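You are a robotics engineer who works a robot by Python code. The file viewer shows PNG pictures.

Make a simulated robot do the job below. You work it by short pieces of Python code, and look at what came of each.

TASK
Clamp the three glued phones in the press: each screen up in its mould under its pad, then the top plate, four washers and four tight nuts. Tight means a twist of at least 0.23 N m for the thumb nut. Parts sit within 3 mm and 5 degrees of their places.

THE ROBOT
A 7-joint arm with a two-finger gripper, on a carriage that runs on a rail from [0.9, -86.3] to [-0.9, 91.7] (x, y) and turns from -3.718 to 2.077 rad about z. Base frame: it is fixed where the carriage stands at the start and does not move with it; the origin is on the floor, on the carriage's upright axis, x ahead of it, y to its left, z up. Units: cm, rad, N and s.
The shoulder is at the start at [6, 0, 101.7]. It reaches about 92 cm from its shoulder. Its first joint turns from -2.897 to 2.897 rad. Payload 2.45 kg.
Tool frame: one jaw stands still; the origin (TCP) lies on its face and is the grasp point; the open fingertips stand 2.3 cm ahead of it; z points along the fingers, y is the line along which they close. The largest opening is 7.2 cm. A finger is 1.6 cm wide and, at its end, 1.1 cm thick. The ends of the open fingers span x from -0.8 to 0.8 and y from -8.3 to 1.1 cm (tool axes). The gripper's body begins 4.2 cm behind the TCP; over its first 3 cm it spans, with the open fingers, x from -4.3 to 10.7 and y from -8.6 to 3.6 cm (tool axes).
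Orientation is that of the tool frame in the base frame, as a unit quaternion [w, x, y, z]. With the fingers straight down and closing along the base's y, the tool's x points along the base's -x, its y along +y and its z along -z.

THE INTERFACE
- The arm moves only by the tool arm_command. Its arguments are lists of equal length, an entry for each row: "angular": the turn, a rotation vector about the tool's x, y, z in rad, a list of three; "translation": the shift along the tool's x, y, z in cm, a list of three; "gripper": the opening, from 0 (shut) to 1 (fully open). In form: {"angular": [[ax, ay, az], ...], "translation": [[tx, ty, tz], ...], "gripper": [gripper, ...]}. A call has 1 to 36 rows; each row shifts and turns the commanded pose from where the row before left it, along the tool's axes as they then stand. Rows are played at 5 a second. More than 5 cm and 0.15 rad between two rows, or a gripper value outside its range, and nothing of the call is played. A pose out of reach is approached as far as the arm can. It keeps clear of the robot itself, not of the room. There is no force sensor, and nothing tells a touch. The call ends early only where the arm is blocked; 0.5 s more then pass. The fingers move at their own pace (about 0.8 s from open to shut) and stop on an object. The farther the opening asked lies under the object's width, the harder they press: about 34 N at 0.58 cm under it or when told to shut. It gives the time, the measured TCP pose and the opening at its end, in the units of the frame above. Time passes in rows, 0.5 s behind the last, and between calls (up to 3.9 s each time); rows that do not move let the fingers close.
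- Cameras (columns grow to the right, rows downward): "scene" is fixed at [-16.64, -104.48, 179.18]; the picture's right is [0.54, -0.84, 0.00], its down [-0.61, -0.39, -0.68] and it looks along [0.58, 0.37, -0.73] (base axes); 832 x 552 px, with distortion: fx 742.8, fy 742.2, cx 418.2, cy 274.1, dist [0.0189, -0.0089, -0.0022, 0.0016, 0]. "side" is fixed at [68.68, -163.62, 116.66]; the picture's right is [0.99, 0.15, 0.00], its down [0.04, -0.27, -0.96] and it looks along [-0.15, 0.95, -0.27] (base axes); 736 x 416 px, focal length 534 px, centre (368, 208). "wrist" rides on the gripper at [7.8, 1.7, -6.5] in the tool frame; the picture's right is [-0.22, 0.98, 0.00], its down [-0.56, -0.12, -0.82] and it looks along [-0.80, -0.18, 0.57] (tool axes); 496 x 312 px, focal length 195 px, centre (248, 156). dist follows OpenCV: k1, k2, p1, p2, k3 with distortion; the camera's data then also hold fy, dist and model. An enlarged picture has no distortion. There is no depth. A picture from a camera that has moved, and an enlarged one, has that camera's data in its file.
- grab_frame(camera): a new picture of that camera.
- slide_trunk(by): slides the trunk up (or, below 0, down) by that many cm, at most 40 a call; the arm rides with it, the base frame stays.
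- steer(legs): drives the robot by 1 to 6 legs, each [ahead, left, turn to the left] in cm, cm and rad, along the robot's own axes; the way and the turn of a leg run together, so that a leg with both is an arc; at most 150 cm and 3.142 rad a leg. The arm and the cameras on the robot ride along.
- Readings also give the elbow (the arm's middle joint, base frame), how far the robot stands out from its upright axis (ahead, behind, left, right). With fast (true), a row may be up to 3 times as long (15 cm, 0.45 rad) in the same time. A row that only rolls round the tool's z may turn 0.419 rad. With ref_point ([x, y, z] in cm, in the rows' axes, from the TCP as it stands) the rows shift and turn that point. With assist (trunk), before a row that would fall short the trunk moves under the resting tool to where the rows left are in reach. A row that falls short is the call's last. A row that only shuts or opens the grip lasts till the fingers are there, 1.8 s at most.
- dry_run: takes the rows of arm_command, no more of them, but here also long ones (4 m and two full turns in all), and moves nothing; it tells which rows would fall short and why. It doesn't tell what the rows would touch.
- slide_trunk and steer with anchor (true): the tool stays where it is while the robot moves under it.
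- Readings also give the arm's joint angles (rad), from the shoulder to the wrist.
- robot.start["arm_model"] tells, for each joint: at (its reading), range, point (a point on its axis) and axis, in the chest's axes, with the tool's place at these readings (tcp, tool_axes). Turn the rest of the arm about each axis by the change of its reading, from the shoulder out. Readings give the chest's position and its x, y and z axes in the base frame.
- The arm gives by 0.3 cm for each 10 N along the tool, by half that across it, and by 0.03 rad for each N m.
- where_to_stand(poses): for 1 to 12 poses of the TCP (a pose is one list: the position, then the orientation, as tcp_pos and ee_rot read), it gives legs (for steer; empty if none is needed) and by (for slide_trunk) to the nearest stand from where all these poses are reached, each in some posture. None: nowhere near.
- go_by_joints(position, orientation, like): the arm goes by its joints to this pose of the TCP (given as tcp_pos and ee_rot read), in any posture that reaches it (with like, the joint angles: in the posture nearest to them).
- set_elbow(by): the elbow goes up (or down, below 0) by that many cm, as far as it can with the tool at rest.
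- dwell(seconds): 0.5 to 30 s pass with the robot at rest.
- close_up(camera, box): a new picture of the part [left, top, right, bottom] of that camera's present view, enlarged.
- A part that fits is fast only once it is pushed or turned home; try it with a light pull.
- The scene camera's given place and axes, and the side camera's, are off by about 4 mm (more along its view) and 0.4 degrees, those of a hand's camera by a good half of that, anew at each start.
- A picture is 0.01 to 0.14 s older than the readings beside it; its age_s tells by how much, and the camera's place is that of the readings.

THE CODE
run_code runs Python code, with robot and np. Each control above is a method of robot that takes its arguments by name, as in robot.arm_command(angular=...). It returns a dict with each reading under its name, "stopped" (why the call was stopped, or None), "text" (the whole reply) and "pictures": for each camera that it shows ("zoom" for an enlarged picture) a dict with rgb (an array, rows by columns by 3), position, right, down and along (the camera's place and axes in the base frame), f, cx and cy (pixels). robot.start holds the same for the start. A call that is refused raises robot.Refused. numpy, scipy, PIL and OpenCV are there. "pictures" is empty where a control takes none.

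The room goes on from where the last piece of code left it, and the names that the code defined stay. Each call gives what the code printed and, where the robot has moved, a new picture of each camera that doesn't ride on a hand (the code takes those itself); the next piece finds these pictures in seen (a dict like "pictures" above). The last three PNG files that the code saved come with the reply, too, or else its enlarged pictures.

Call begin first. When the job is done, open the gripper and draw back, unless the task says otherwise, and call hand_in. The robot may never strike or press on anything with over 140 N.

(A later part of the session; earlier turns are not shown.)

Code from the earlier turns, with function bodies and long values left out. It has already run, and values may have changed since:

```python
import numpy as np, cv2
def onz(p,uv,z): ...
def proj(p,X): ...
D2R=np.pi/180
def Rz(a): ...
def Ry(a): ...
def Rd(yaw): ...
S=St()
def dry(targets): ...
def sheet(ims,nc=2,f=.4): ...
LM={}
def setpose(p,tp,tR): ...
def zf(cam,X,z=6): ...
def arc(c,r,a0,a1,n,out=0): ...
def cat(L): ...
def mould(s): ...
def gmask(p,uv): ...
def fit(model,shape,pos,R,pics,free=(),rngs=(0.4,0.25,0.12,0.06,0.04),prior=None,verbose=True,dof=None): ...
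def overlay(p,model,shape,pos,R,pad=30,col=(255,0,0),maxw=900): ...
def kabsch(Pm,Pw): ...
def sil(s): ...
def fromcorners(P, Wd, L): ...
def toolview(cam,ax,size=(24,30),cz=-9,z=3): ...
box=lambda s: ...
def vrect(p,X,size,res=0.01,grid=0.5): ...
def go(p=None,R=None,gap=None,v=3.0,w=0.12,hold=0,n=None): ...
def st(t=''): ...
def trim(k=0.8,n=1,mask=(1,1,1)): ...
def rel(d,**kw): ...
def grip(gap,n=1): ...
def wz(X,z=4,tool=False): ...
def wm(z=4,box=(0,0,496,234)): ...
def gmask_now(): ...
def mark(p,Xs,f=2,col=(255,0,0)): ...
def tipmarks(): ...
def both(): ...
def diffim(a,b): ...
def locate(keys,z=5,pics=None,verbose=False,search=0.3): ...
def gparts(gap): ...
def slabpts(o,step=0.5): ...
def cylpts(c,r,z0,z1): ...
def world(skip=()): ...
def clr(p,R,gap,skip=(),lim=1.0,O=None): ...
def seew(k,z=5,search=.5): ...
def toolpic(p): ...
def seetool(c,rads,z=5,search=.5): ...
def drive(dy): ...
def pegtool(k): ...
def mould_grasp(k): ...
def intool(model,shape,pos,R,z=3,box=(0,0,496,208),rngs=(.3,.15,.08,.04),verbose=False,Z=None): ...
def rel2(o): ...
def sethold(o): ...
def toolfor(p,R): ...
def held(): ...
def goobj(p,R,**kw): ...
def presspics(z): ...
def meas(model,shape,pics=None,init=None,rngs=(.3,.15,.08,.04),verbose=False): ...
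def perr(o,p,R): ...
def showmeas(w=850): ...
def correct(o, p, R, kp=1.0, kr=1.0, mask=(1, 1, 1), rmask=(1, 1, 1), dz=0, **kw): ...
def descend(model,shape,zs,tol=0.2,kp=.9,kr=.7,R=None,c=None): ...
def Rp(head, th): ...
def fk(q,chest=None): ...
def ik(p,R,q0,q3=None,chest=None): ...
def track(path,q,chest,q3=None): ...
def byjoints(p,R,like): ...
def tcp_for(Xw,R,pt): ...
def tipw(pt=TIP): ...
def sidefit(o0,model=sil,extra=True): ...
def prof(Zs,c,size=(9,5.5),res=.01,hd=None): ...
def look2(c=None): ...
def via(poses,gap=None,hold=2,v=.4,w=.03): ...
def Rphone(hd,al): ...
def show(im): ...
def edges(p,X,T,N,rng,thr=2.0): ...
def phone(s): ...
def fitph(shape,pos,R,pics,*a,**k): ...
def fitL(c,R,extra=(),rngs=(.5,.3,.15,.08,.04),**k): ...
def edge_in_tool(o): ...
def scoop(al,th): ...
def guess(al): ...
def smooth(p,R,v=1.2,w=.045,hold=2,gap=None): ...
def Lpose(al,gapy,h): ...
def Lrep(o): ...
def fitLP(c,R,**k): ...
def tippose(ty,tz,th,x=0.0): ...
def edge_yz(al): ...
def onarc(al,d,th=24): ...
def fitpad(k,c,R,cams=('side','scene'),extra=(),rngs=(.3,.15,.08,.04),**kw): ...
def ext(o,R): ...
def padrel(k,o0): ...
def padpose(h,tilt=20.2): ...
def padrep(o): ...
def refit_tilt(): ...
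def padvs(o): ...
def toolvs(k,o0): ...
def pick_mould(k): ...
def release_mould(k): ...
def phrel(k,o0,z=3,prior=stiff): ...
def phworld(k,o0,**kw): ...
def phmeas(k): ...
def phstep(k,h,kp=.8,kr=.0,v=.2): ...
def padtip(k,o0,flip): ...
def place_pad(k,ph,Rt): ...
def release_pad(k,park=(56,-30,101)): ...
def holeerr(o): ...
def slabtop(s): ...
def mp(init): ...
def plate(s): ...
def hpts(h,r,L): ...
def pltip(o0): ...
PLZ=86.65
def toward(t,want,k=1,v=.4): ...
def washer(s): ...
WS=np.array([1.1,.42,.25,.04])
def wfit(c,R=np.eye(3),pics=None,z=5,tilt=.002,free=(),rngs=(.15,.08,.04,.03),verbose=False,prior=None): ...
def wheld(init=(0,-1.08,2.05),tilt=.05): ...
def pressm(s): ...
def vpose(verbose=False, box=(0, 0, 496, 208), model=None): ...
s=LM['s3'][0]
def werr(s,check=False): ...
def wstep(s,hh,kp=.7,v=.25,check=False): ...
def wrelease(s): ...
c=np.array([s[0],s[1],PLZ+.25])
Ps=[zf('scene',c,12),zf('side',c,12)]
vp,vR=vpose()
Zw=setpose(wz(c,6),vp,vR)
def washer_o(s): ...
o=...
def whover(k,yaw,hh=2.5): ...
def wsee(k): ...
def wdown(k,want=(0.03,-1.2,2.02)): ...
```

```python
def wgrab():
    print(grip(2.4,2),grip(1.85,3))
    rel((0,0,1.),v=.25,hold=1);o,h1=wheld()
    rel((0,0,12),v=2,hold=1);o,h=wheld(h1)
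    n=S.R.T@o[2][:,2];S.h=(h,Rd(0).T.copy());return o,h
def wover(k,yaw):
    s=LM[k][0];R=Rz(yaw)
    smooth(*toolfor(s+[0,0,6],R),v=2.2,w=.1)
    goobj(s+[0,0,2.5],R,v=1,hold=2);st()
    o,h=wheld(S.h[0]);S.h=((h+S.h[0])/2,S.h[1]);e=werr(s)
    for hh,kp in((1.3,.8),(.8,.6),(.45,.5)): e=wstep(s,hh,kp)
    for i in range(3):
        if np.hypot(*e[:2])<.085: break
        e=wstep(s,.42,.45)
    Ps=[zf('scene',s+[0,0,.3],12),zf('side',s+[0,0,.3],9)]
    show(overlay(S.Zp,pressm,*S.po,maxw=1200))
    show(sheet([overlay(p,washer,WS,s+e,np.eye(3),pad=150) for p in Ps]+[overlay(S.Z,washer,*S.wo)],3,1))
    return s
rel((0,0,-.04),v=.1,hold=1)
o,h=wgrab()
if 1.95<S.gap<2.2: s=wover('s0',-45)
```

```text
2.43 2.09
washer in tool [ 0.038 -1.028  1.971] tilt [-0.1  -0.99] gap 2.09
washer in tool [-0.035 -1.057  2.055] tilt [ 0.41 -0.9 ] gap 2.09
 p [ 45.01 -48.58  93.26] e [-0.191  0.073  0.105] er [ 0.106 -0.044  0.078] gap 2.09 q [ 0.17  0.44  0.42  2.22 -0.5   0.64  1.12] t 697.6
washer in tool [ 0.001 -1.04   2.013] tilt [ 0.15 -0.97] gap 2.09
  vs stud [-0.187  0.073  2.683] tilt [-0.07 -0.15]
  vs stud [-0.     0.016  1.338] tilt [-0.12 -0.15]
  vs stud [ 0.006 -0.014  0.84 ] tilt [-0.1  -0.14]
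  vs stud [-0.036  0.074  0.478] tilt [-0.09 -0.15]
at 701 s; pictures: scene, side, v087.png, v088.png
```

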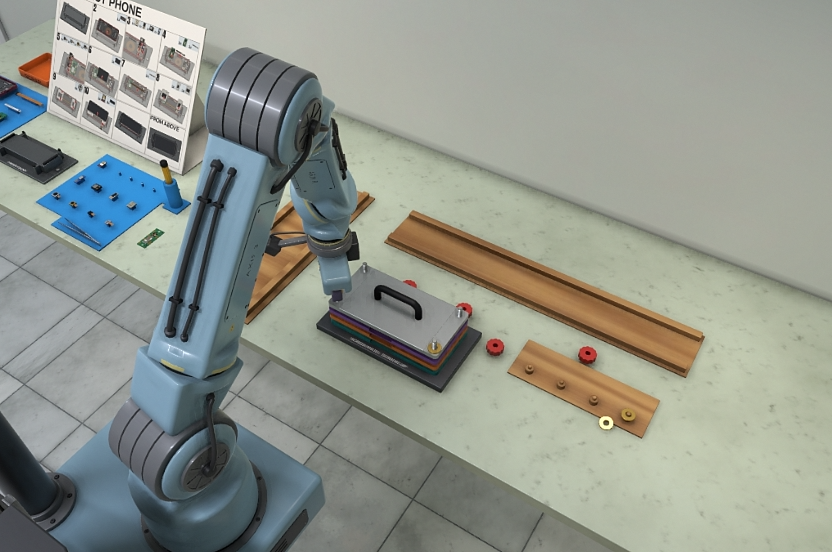

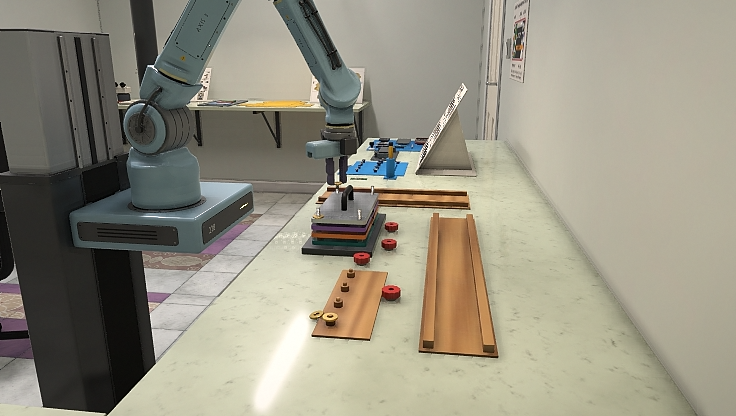

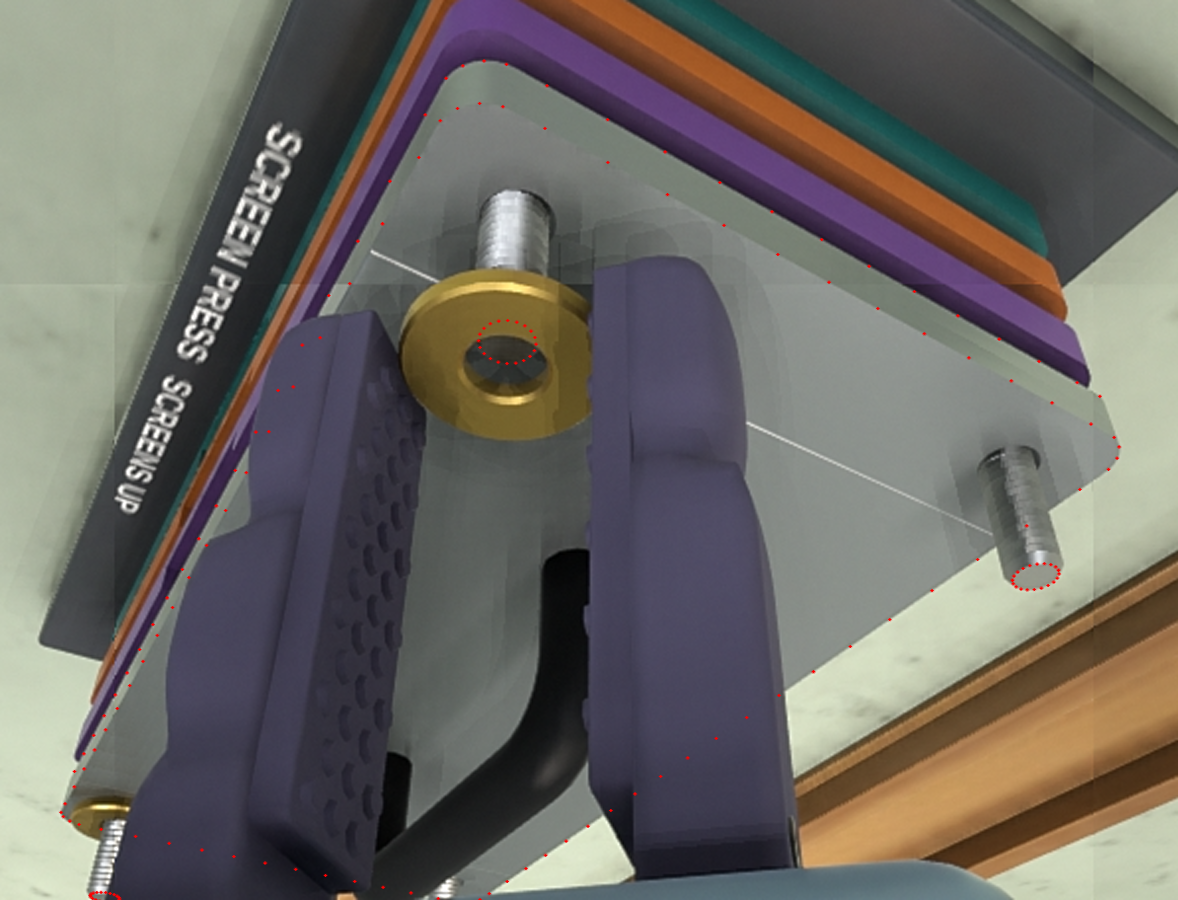

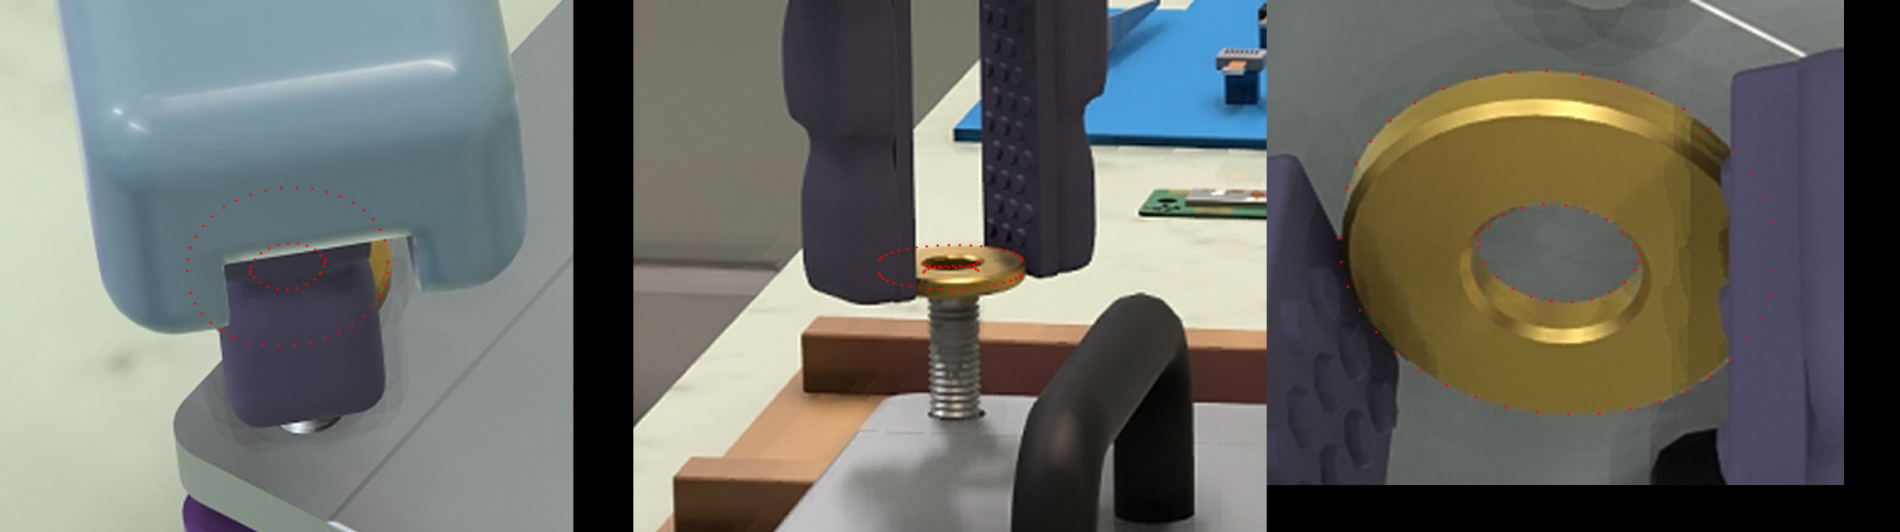

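```python
def wput(s):
    zb=PLZ+(2.3-S.h[0][2])-88.6+.04
    for hh,kp in((.26,.5),(.03,.4),(-.28,.4)):
        e=wstep(s,hh,kp,v=.12,check=True)
        hz=(S.R.T@(S.wo[1]-S.p))[2]
        if e[2]-hh>.16 or abs(hz-S.h[0][2])>.2: print('halt');show(S.Z['rgb']);return False
    for hh,kp in((-.75,.4),(-1.25,.3),(zb,.3)):
        e=wstep(s,hh,kp,v=.2)
        if e[2]-hh>.2: print('halt');return False
    wrelease(s);return True
print(wput(s))
```

```text
washer in tool [-0.008 -1.045  2.023] tilt [ 0.07 -0.95] gap 2.09
  vs stud [ 0.016 -0.005  0.169] tilt [-0.1  -0.15]
washer in tool [-0.011 -1.045  2.024] tilt [ 0.02 -0.87] gap 2.09
  vs stud [ 0.012 -0.001 -0.003] tilt [-0.07 -0.13]
washer in tool [ 0.054 -1.007  1.944] tilt [-0.6  -1.18] gap 2.09
  vs stud [ 0.01  -0.004 -0.264] tilt [-0.1  -0.15]
  vs stud [ 0.023  0.003 -0.696] tilt [-0.12 -0.14]
  vs stud [-0.049 -0.026 -1.215] tilt [-0.13 -0.17]
  vs stud [-0.013 -0.077 -1.685] tilt [-0.28  0.1 ]
fit pos [ 44.493 -49.459  86.911] yaw 0.02 tilt deg [3.235 0.825] shape  n [53, 57] inl 0.69
washer vs seat [ 0.014 -0.034  0.011]
True
at 713 s; pictures: scene, side, v089.png
```

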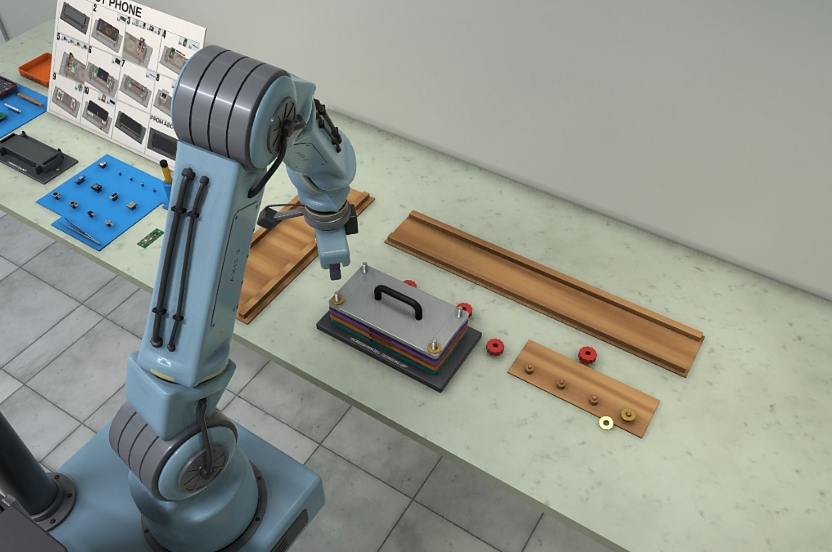

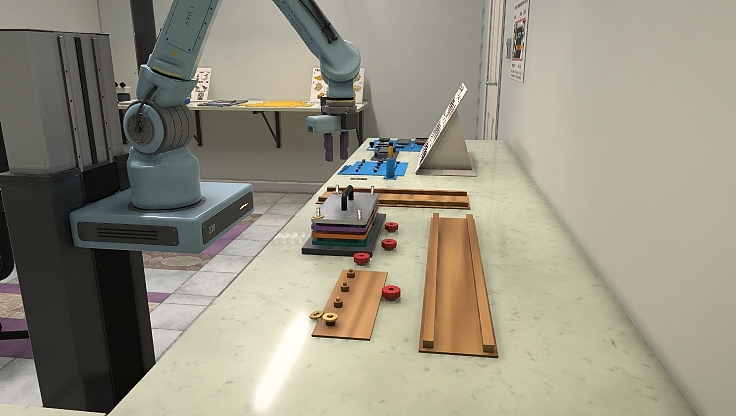

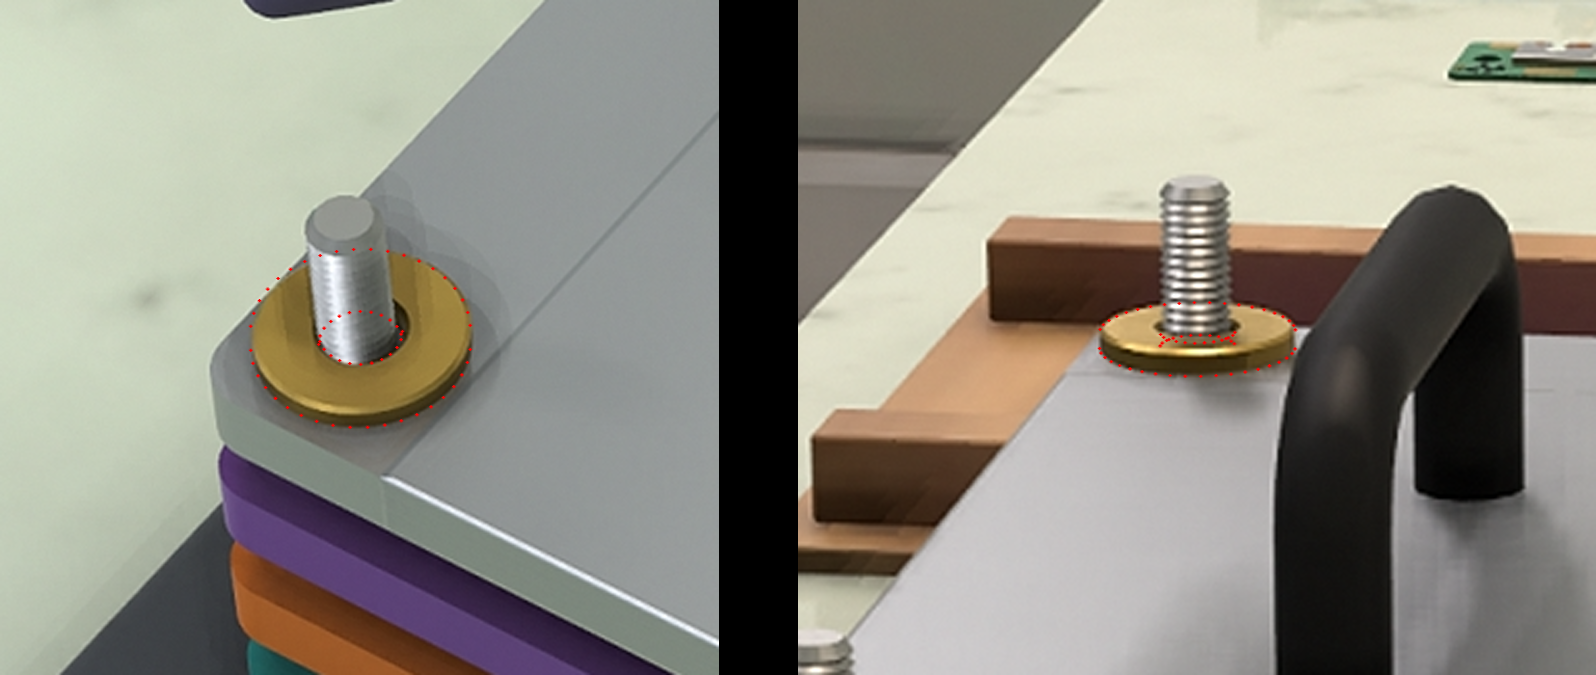

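```python
LM['w1'][0]=np.array([53.523,-98.018,81.45])
go(S.tp*[1,1,0]+[0,0,99],v=2)
t=whover('w1',0)
t=wdown('w1',(0.05,-1.18,2.0))
show(overlay(S.Z,washer,*S.wo,pad=80))
```

```text
{'peg3:fix': 0.75, 'peg3:mov': 0.95, 'board:fix': 0.88, 'board:mov': 0.88, 'table:fix': 1.19, 'table:mov': 1.19}
every row is in reach
 p [ 53.61 -96.49  85.95] e [ 0.087  0.078 -0.03 ] er [-0.229 -0.115 -0.115] gap 2.94 q [ 0.95  1.    0.44  1.32 -0.76  1.08 -0.7 ] t 723.0
circ [ 0.051 -1.513  4.506] fit [ 0.115 -1.499  4.376]
circ [-0.055 -1.461  2.756] fit [ 0.036 -1.428  2.608]
circ [-0.17  -1.349  2.216] fit [ 0.011 -1.234  1.978]
at 726 s; pictures: scene, side, v090.png
```

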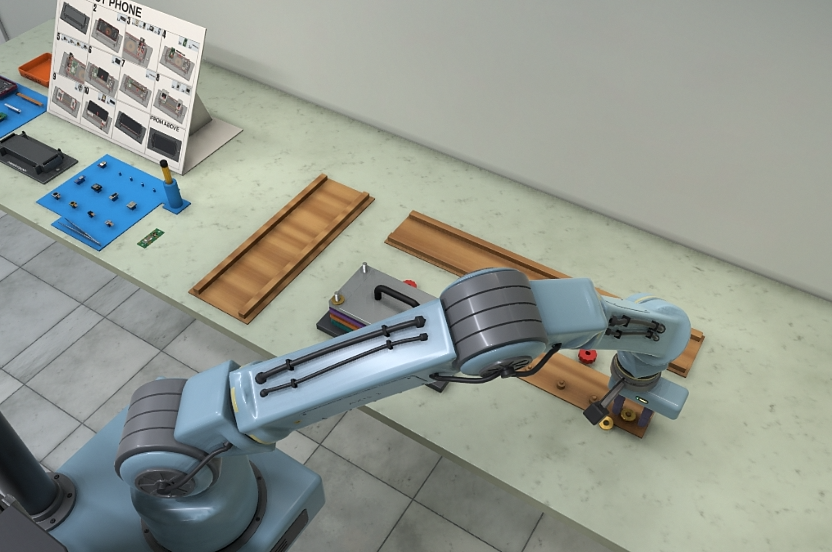

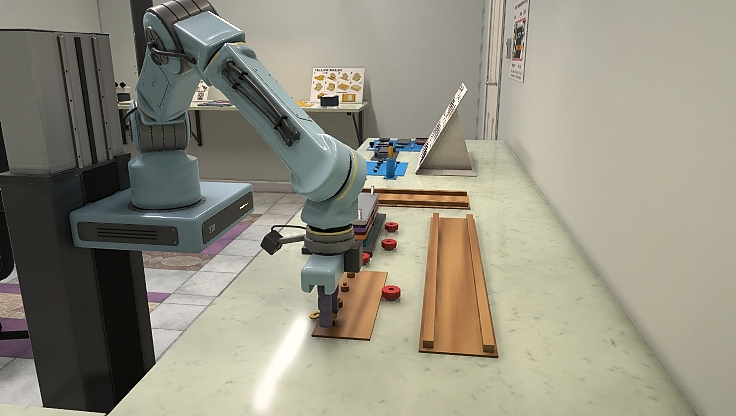

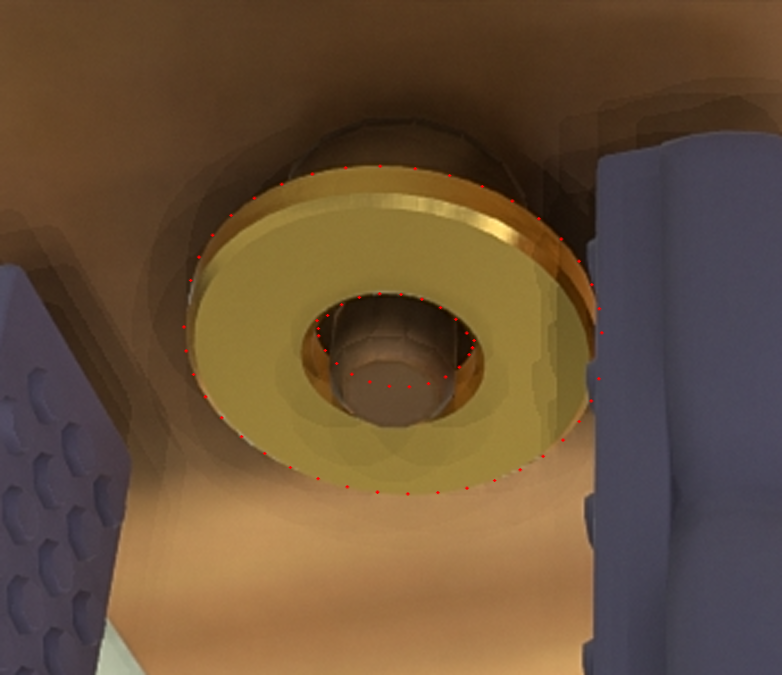

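```python
rel(S.tR@np.array([0,-.1,.04]),v=.1,hold=2);t=wsee('w1')
o,h=wgrab()
if 1.95<S.gap<2.2: s=wover('s1',-110)
```

```text
circ [-0.113 -1.266  2.205] fit [ 0.064 -1.151  1.973]
2.39 2.08
washer in tool [ 0.103 -1.028  1.957] tilt [-0.06 -0.78] gap 2.08
washer in tool [ 0.016 -1.065  2.059] tilt [ 0.58 -0.52] gap 2.08
 p [ 53.52 -49.56  93.34] e [0.046 0.157 0.18 ] er [ 0.225 -0.122 -0.11 ] gap 2.08 q [-0.05  0.55  0.1   1.94 -0.28  0.77  1.91] t 739.9
washer in tool [ 0.058 -1.044  2.007] tilt [ 0.23 -0.66] gap 2.08
  vs stud [-0.015  0.109  2.733] tilt [-0.09 -0.23]
  vs stud [-0.017 -0.006  1.256] tilt [-0.07 -0.21]
  vs stud [-0.035  0.086  0.799] tilt [-0.08 -0.19]
  vs stud [-0.138  0.032  0.533] tilt [-0.02 -0.18]
  vs stud [-0.05  -0.092  0.374] tilt [-0.05 -0.21]
  vs stud [-0.057 -0.089  0.383] tilt [-0.04 -0.21]
  vs stud [ 0.031 -0.034  0.485] tilt [-0.04 -0.21]
at 746 s; pictures: scene, side, v091.png, v092.png
```

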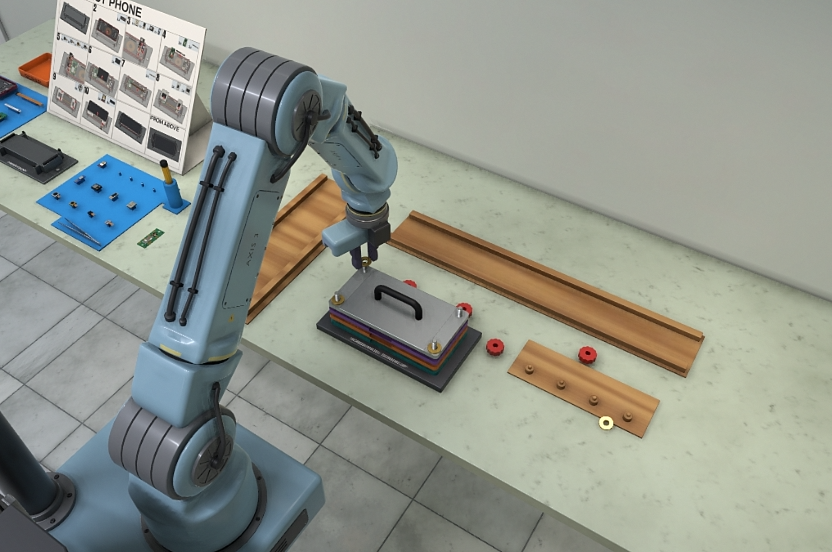

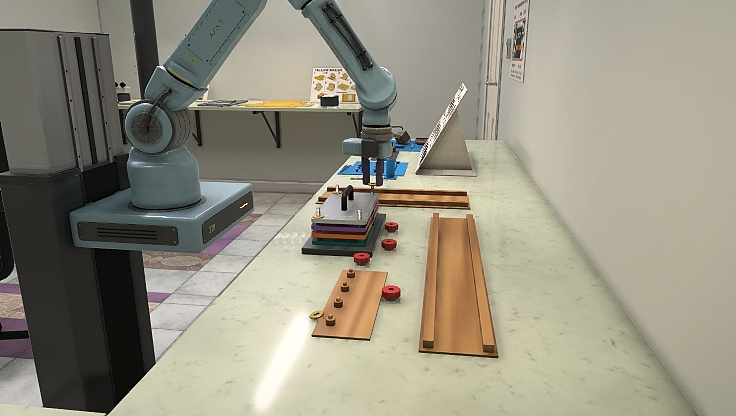

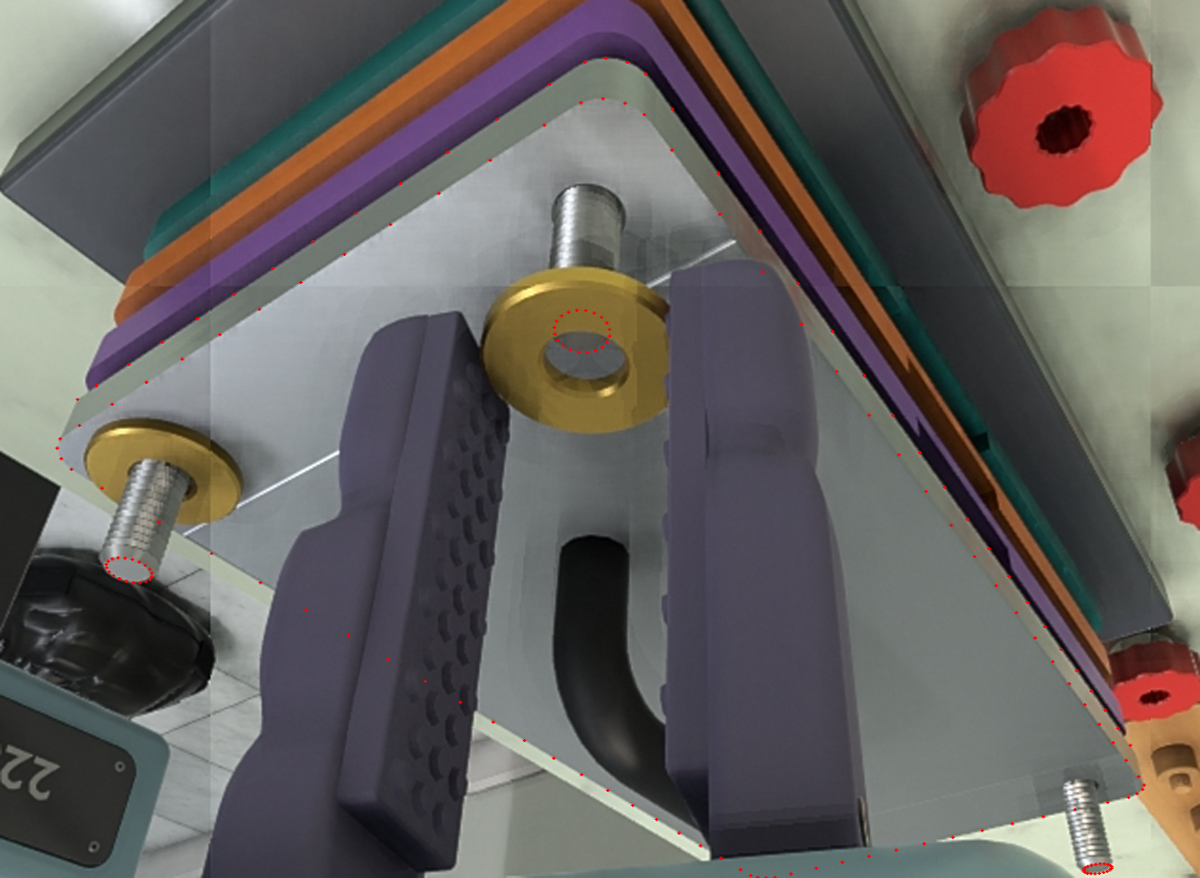

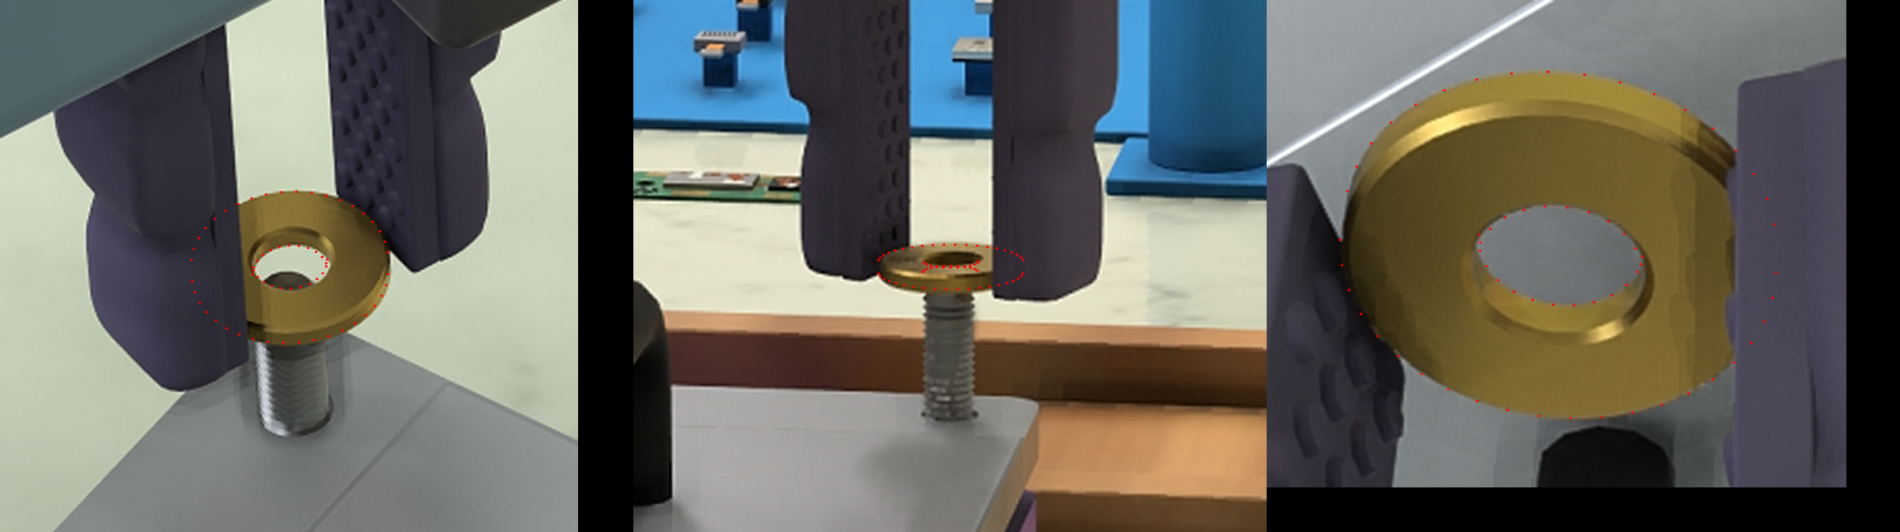

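```python
ok=wput(s);print(ok)
if ok:
    c4=np.array([50.94,-95.64,80.5]);Ps=[zf('scene',c4,12),zf('side',c4,10)]
    o4=fit(washer,WS,c4,Ry(-12),Ps,rngs=(.3,.15,.08,.04,.03),prior=np.array([3,3,3,.5,.5,.001]));print(o4[2][:,2])
    show(sheet([overlay(p,washer,*o4,pad=150) for p in Ps],2,1))
```

```text
washer in tool [ 0.06  -1.041  2.006] tilt [ 0.32 -0.63] gap 2.08
  vs stud [0.065 0.098 0.198] tilt [-0.01 -0.19]
washer in tool [-0.019 -1.083  2.101] tilt [1.03 0.22] gap 2.08
  vs stud [-0.003  0.047  0.06 ] tilt [-0.05 -0.22]
washer in tool [ 0.061 -1.035  2.005] tilt [ 0.27 -1.01] gap 2.08
  vs stud [ 0.031  0.008 -0.288] tilt [-0.02 -0.19]
  vs stud [ 0.028  0.009 -0.664] tilt [-0.07 -0.23]
  vs stud [ 0.045 -0.016 -1.388] tilt [ 0.05 -0.45]
  vs stud [ 0.039 -0.016 -1.532] tilt [ 0.   -0.41]
fit pos [ 52.492 -49.335  86.918] yaw 0.01 tilt deg [2.954 0.21 ] shape  n [55, 58] inl 0.60
washer vs seat [0.012 0.002 0.018]
True
fit pos [ 50.919 -95.651  80.521] yaw -0.46 tilt deg [  1.974 -13.578] shape  n [47, 54] inl 0.60
[-0.237 -0.034  0.971]
at 756 s; pictures: scene, side, v093.png, v094.png
```

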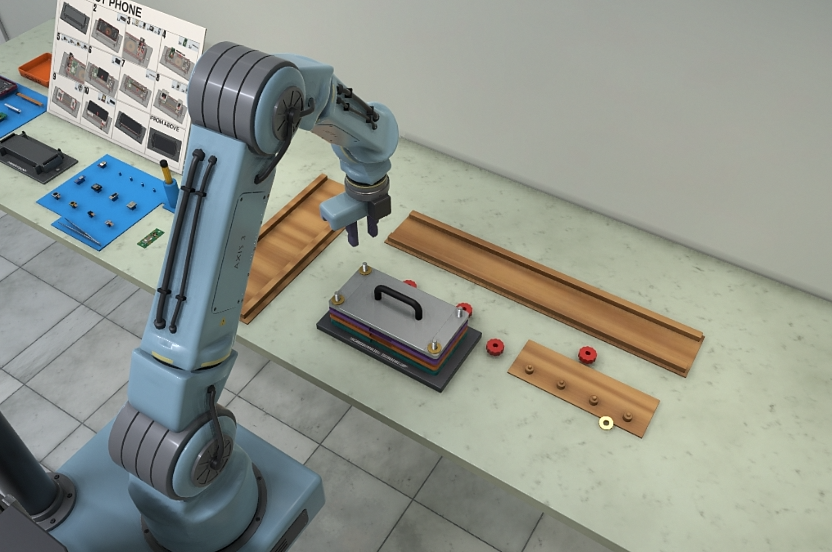

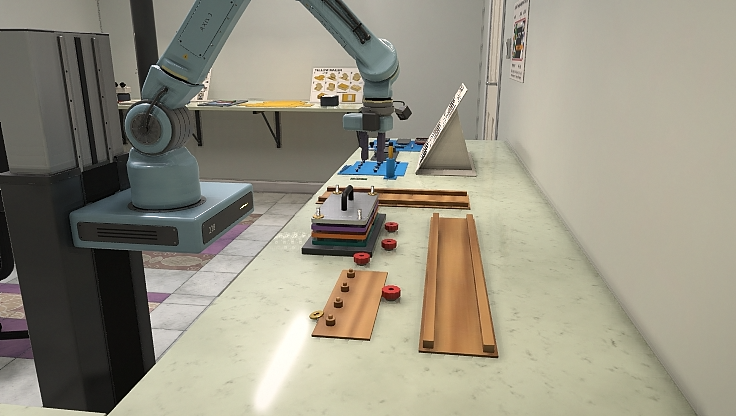

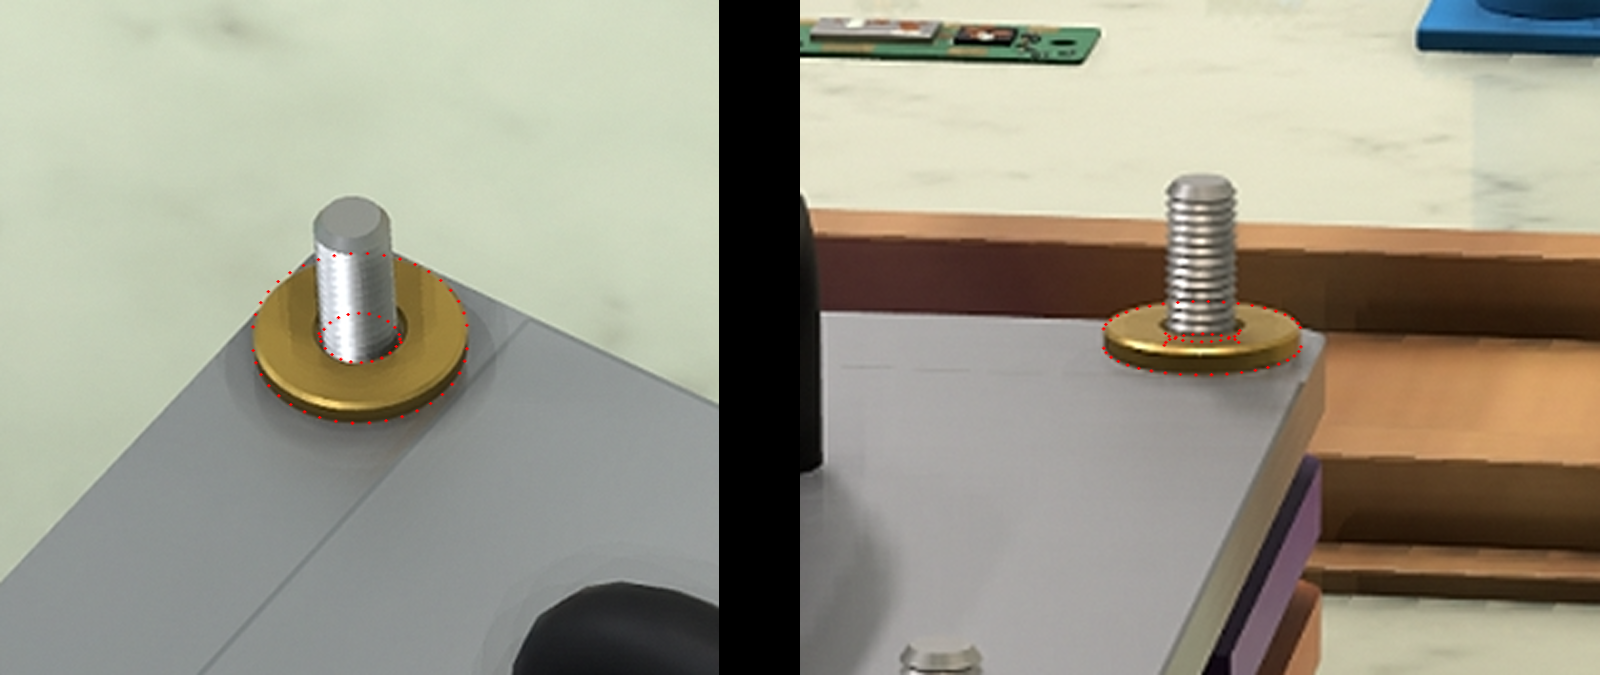

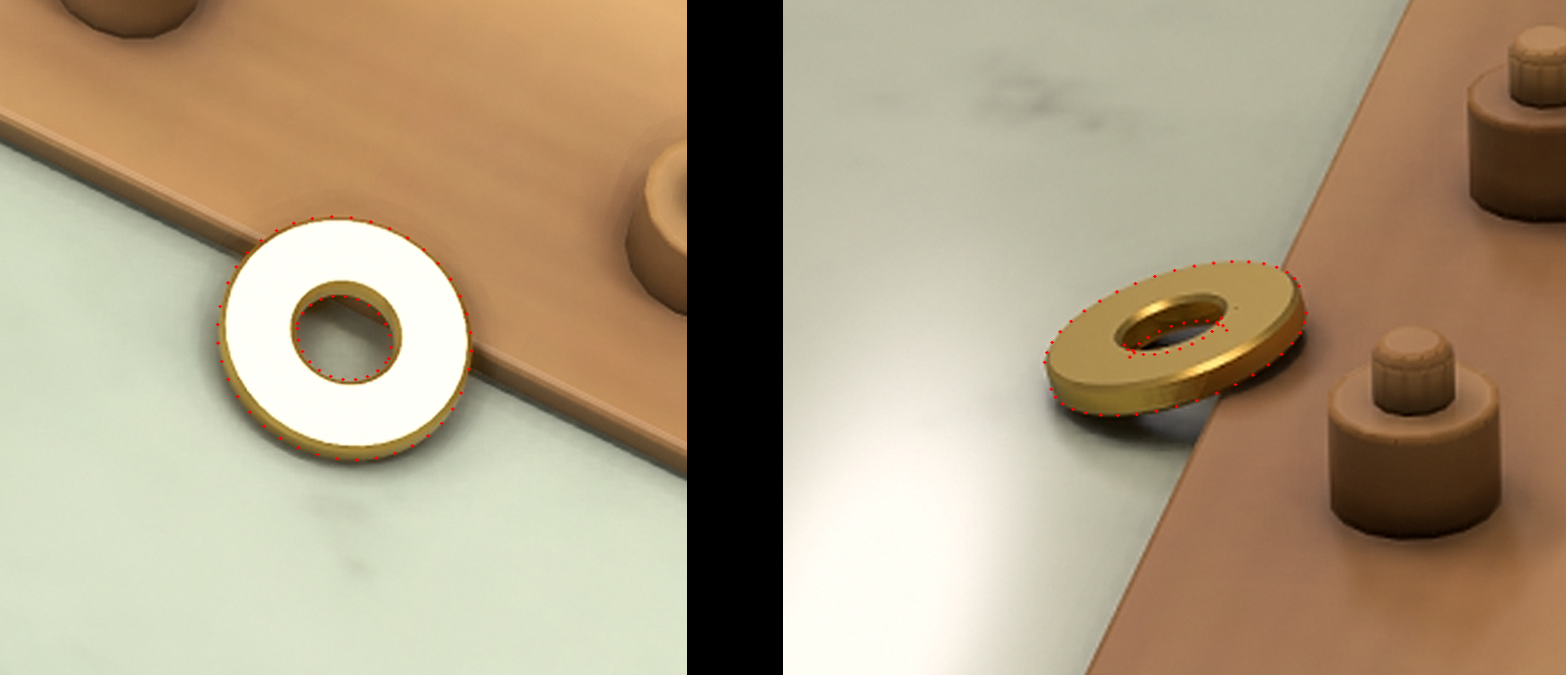

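```python
print([onz(Ps[0],uv,80.29) for uv in [(np.array(proj(Ps[0],[51.2,y,80.29]))) for y in (-93,-98)]])
RW4=Rz(.6)@Ry(-13.6);n4=RW4[:,2];c4=o4[1].copy()
Rg=RW4@Rd(0);pg=c4+n4*2.05+Rg[:,1]*1.45
print(clr(pg,Rg,3.0,lim=1.5));print(dry([(np.r_[pg[:2],97],Rd(0)),(pg+n4*8,Rg),(pg,Rg)]))
go(S.tp*[1,1,0]+[0,0,99],v=2)
smooth(np.r_[pg[:2],97],Rd(0),v=2.5,w=.12,gap=3.0)
smooth(pg+n4*8,Rg,v=1.5,w=.06)
go(pg+n4*2.5,v=1.2,hold=2);trim(.6);st()
LM['w4']=[c4,[.44,1.08],tuple(n4)]
def wsee4(tilt=.02):
    t,sc,Z=seew('w4');o=wfit(S.p+S.R@t,RW4,tilt=tilt);t2=S.R.T@(o[1]-S.p);print('circ',t,'fit',t2,'tilt',(S.R.T@o[2][:,2])[:2]/D2R);S.t=t2;return t2
t=wsee4(.1)
show(overlay(S.Z,washer,*S.wo,pad=80))
```

```text
[array([ 51.2 , -93.  ,  80.29]), array([ 51.2 , -98.  ,  80.29])]
{'peg2:fix': 1.15, 'peg3:mov': 1.05, 'board:fix': 0.1, 'board:mov': 0.11, 'table:fix': 0.09, 'table:mov': 0.09}
every row is in reach
 p [ 49.82 -94.1   85.05] e [-0.014  0.113  0.107] er [ 0.16  -0.067 -0.004] gap 2.94 q [ 1.11  0.9   0.51  1.66 -0.61  0.6  -0.6 ] t 767.3
circ [ 0.003 -1.516  4.653] fit [-0.226 -1.579  4.935] tilt [3.369 3.214]
at 767 s; pictures: scene, side, v095.png
```

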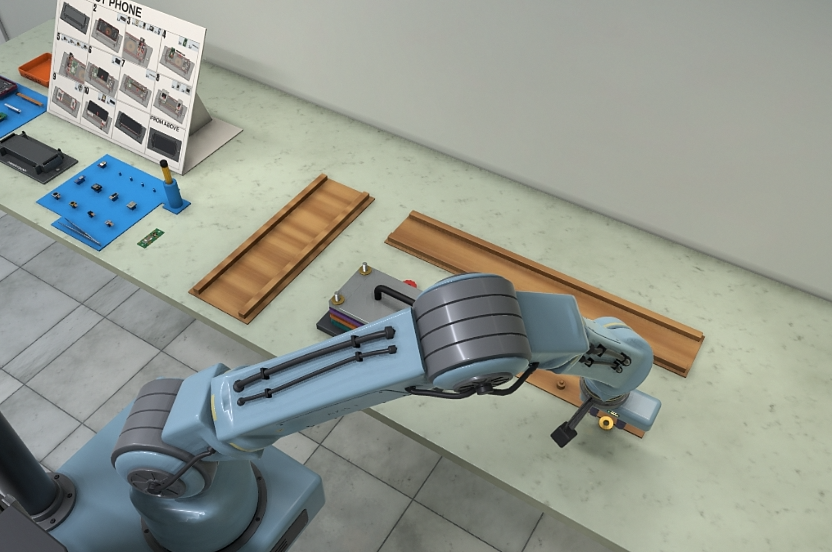

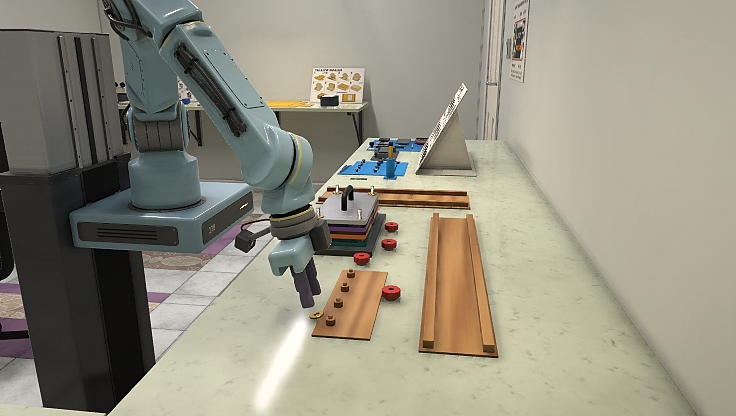

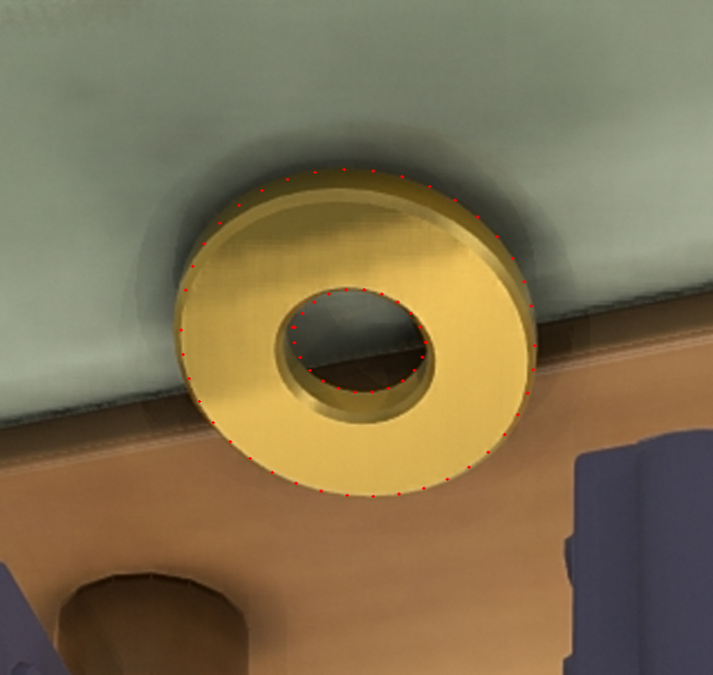

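```python
toward([0.0,-1.51,4.62],np.array([0.03,-1.45,2.6]),v=.5);t=wsee4(.002)
Zs=zf('side',c4,10)
show(sheet([overlay(S.Z,washer,*S.wo,pad=80),Zs['rgb']],2,1));st()
```

```text
circ [ 0.103 -1.43   2.592] fit [ 0.212 -1.373  2.412] tilt [0.105 0.152]
 p [ 50.28 -94.31  83.04] e [-0.059 -0.043  0.053] er [ 0.159  0.047 -0.004] gap 2.94 q [ 1.09  0.94  0.49  1.64 -0.61  0.57 -0.58] t 768.8
at 769 s; pictures: scene, side, v096.png
```

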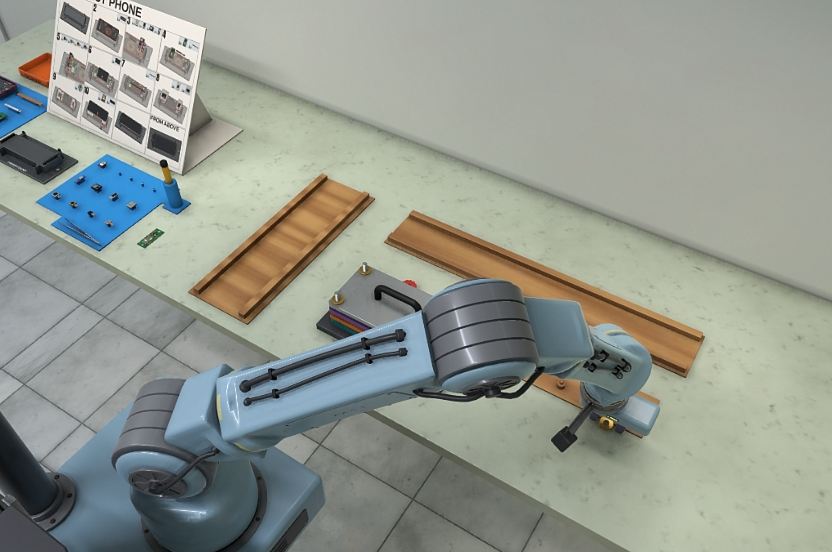

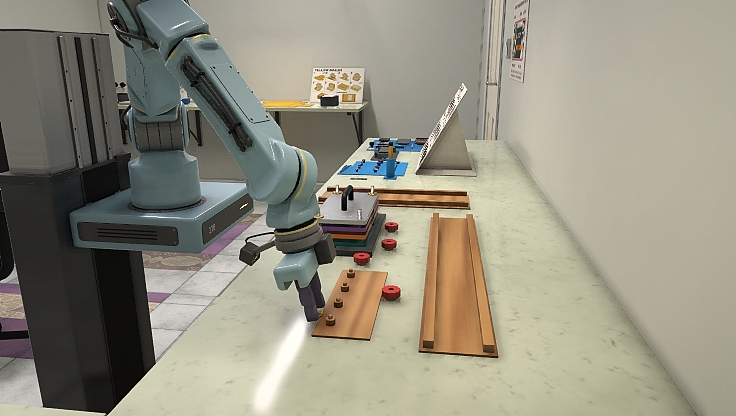

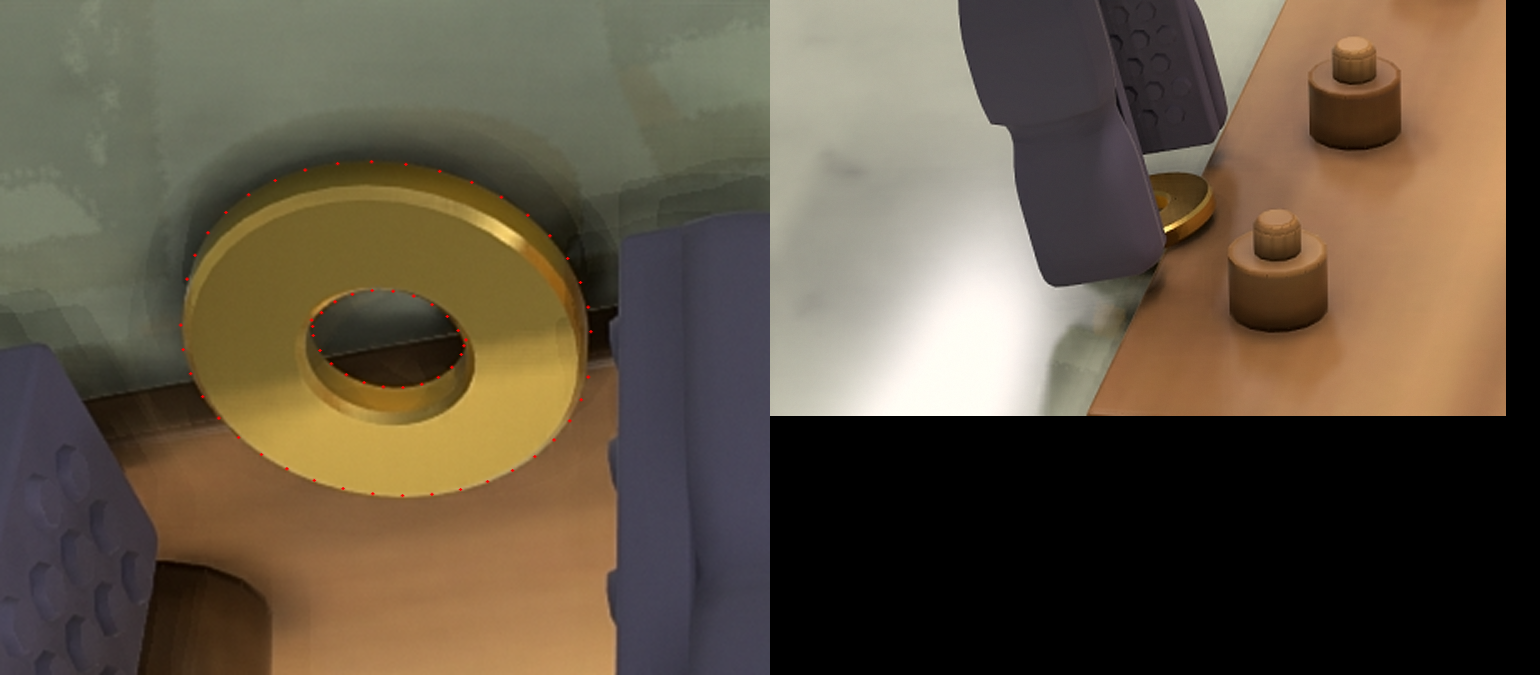

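```python
toward([0.15,-1.40,2.5],np.array([0.03,-1.25,2.0]),v=.15);t=wsee4(.002)
Zs=zf('side',c4,10)
show(sheet([overlay(S.Z,washer,*S.wo,pad=80),Zs['rgb']],2,1));st()
```

```text
circ [-0.039 -1.268  2.28 ] fit [ 0.121 -1.203  2.063] tilt [-0.014  0.149]
 p [ 50.37 -94.49  82.74] e [ 0.028 -0.073  0.267] er [ 0.16  -0.067 -0.004] gap 2.94 q [ 1.09  0.95  0.49  1.64 -0.61  0.57 -0.58] t 770.1
at 770 s; pictures: scene, side, v097.png
```

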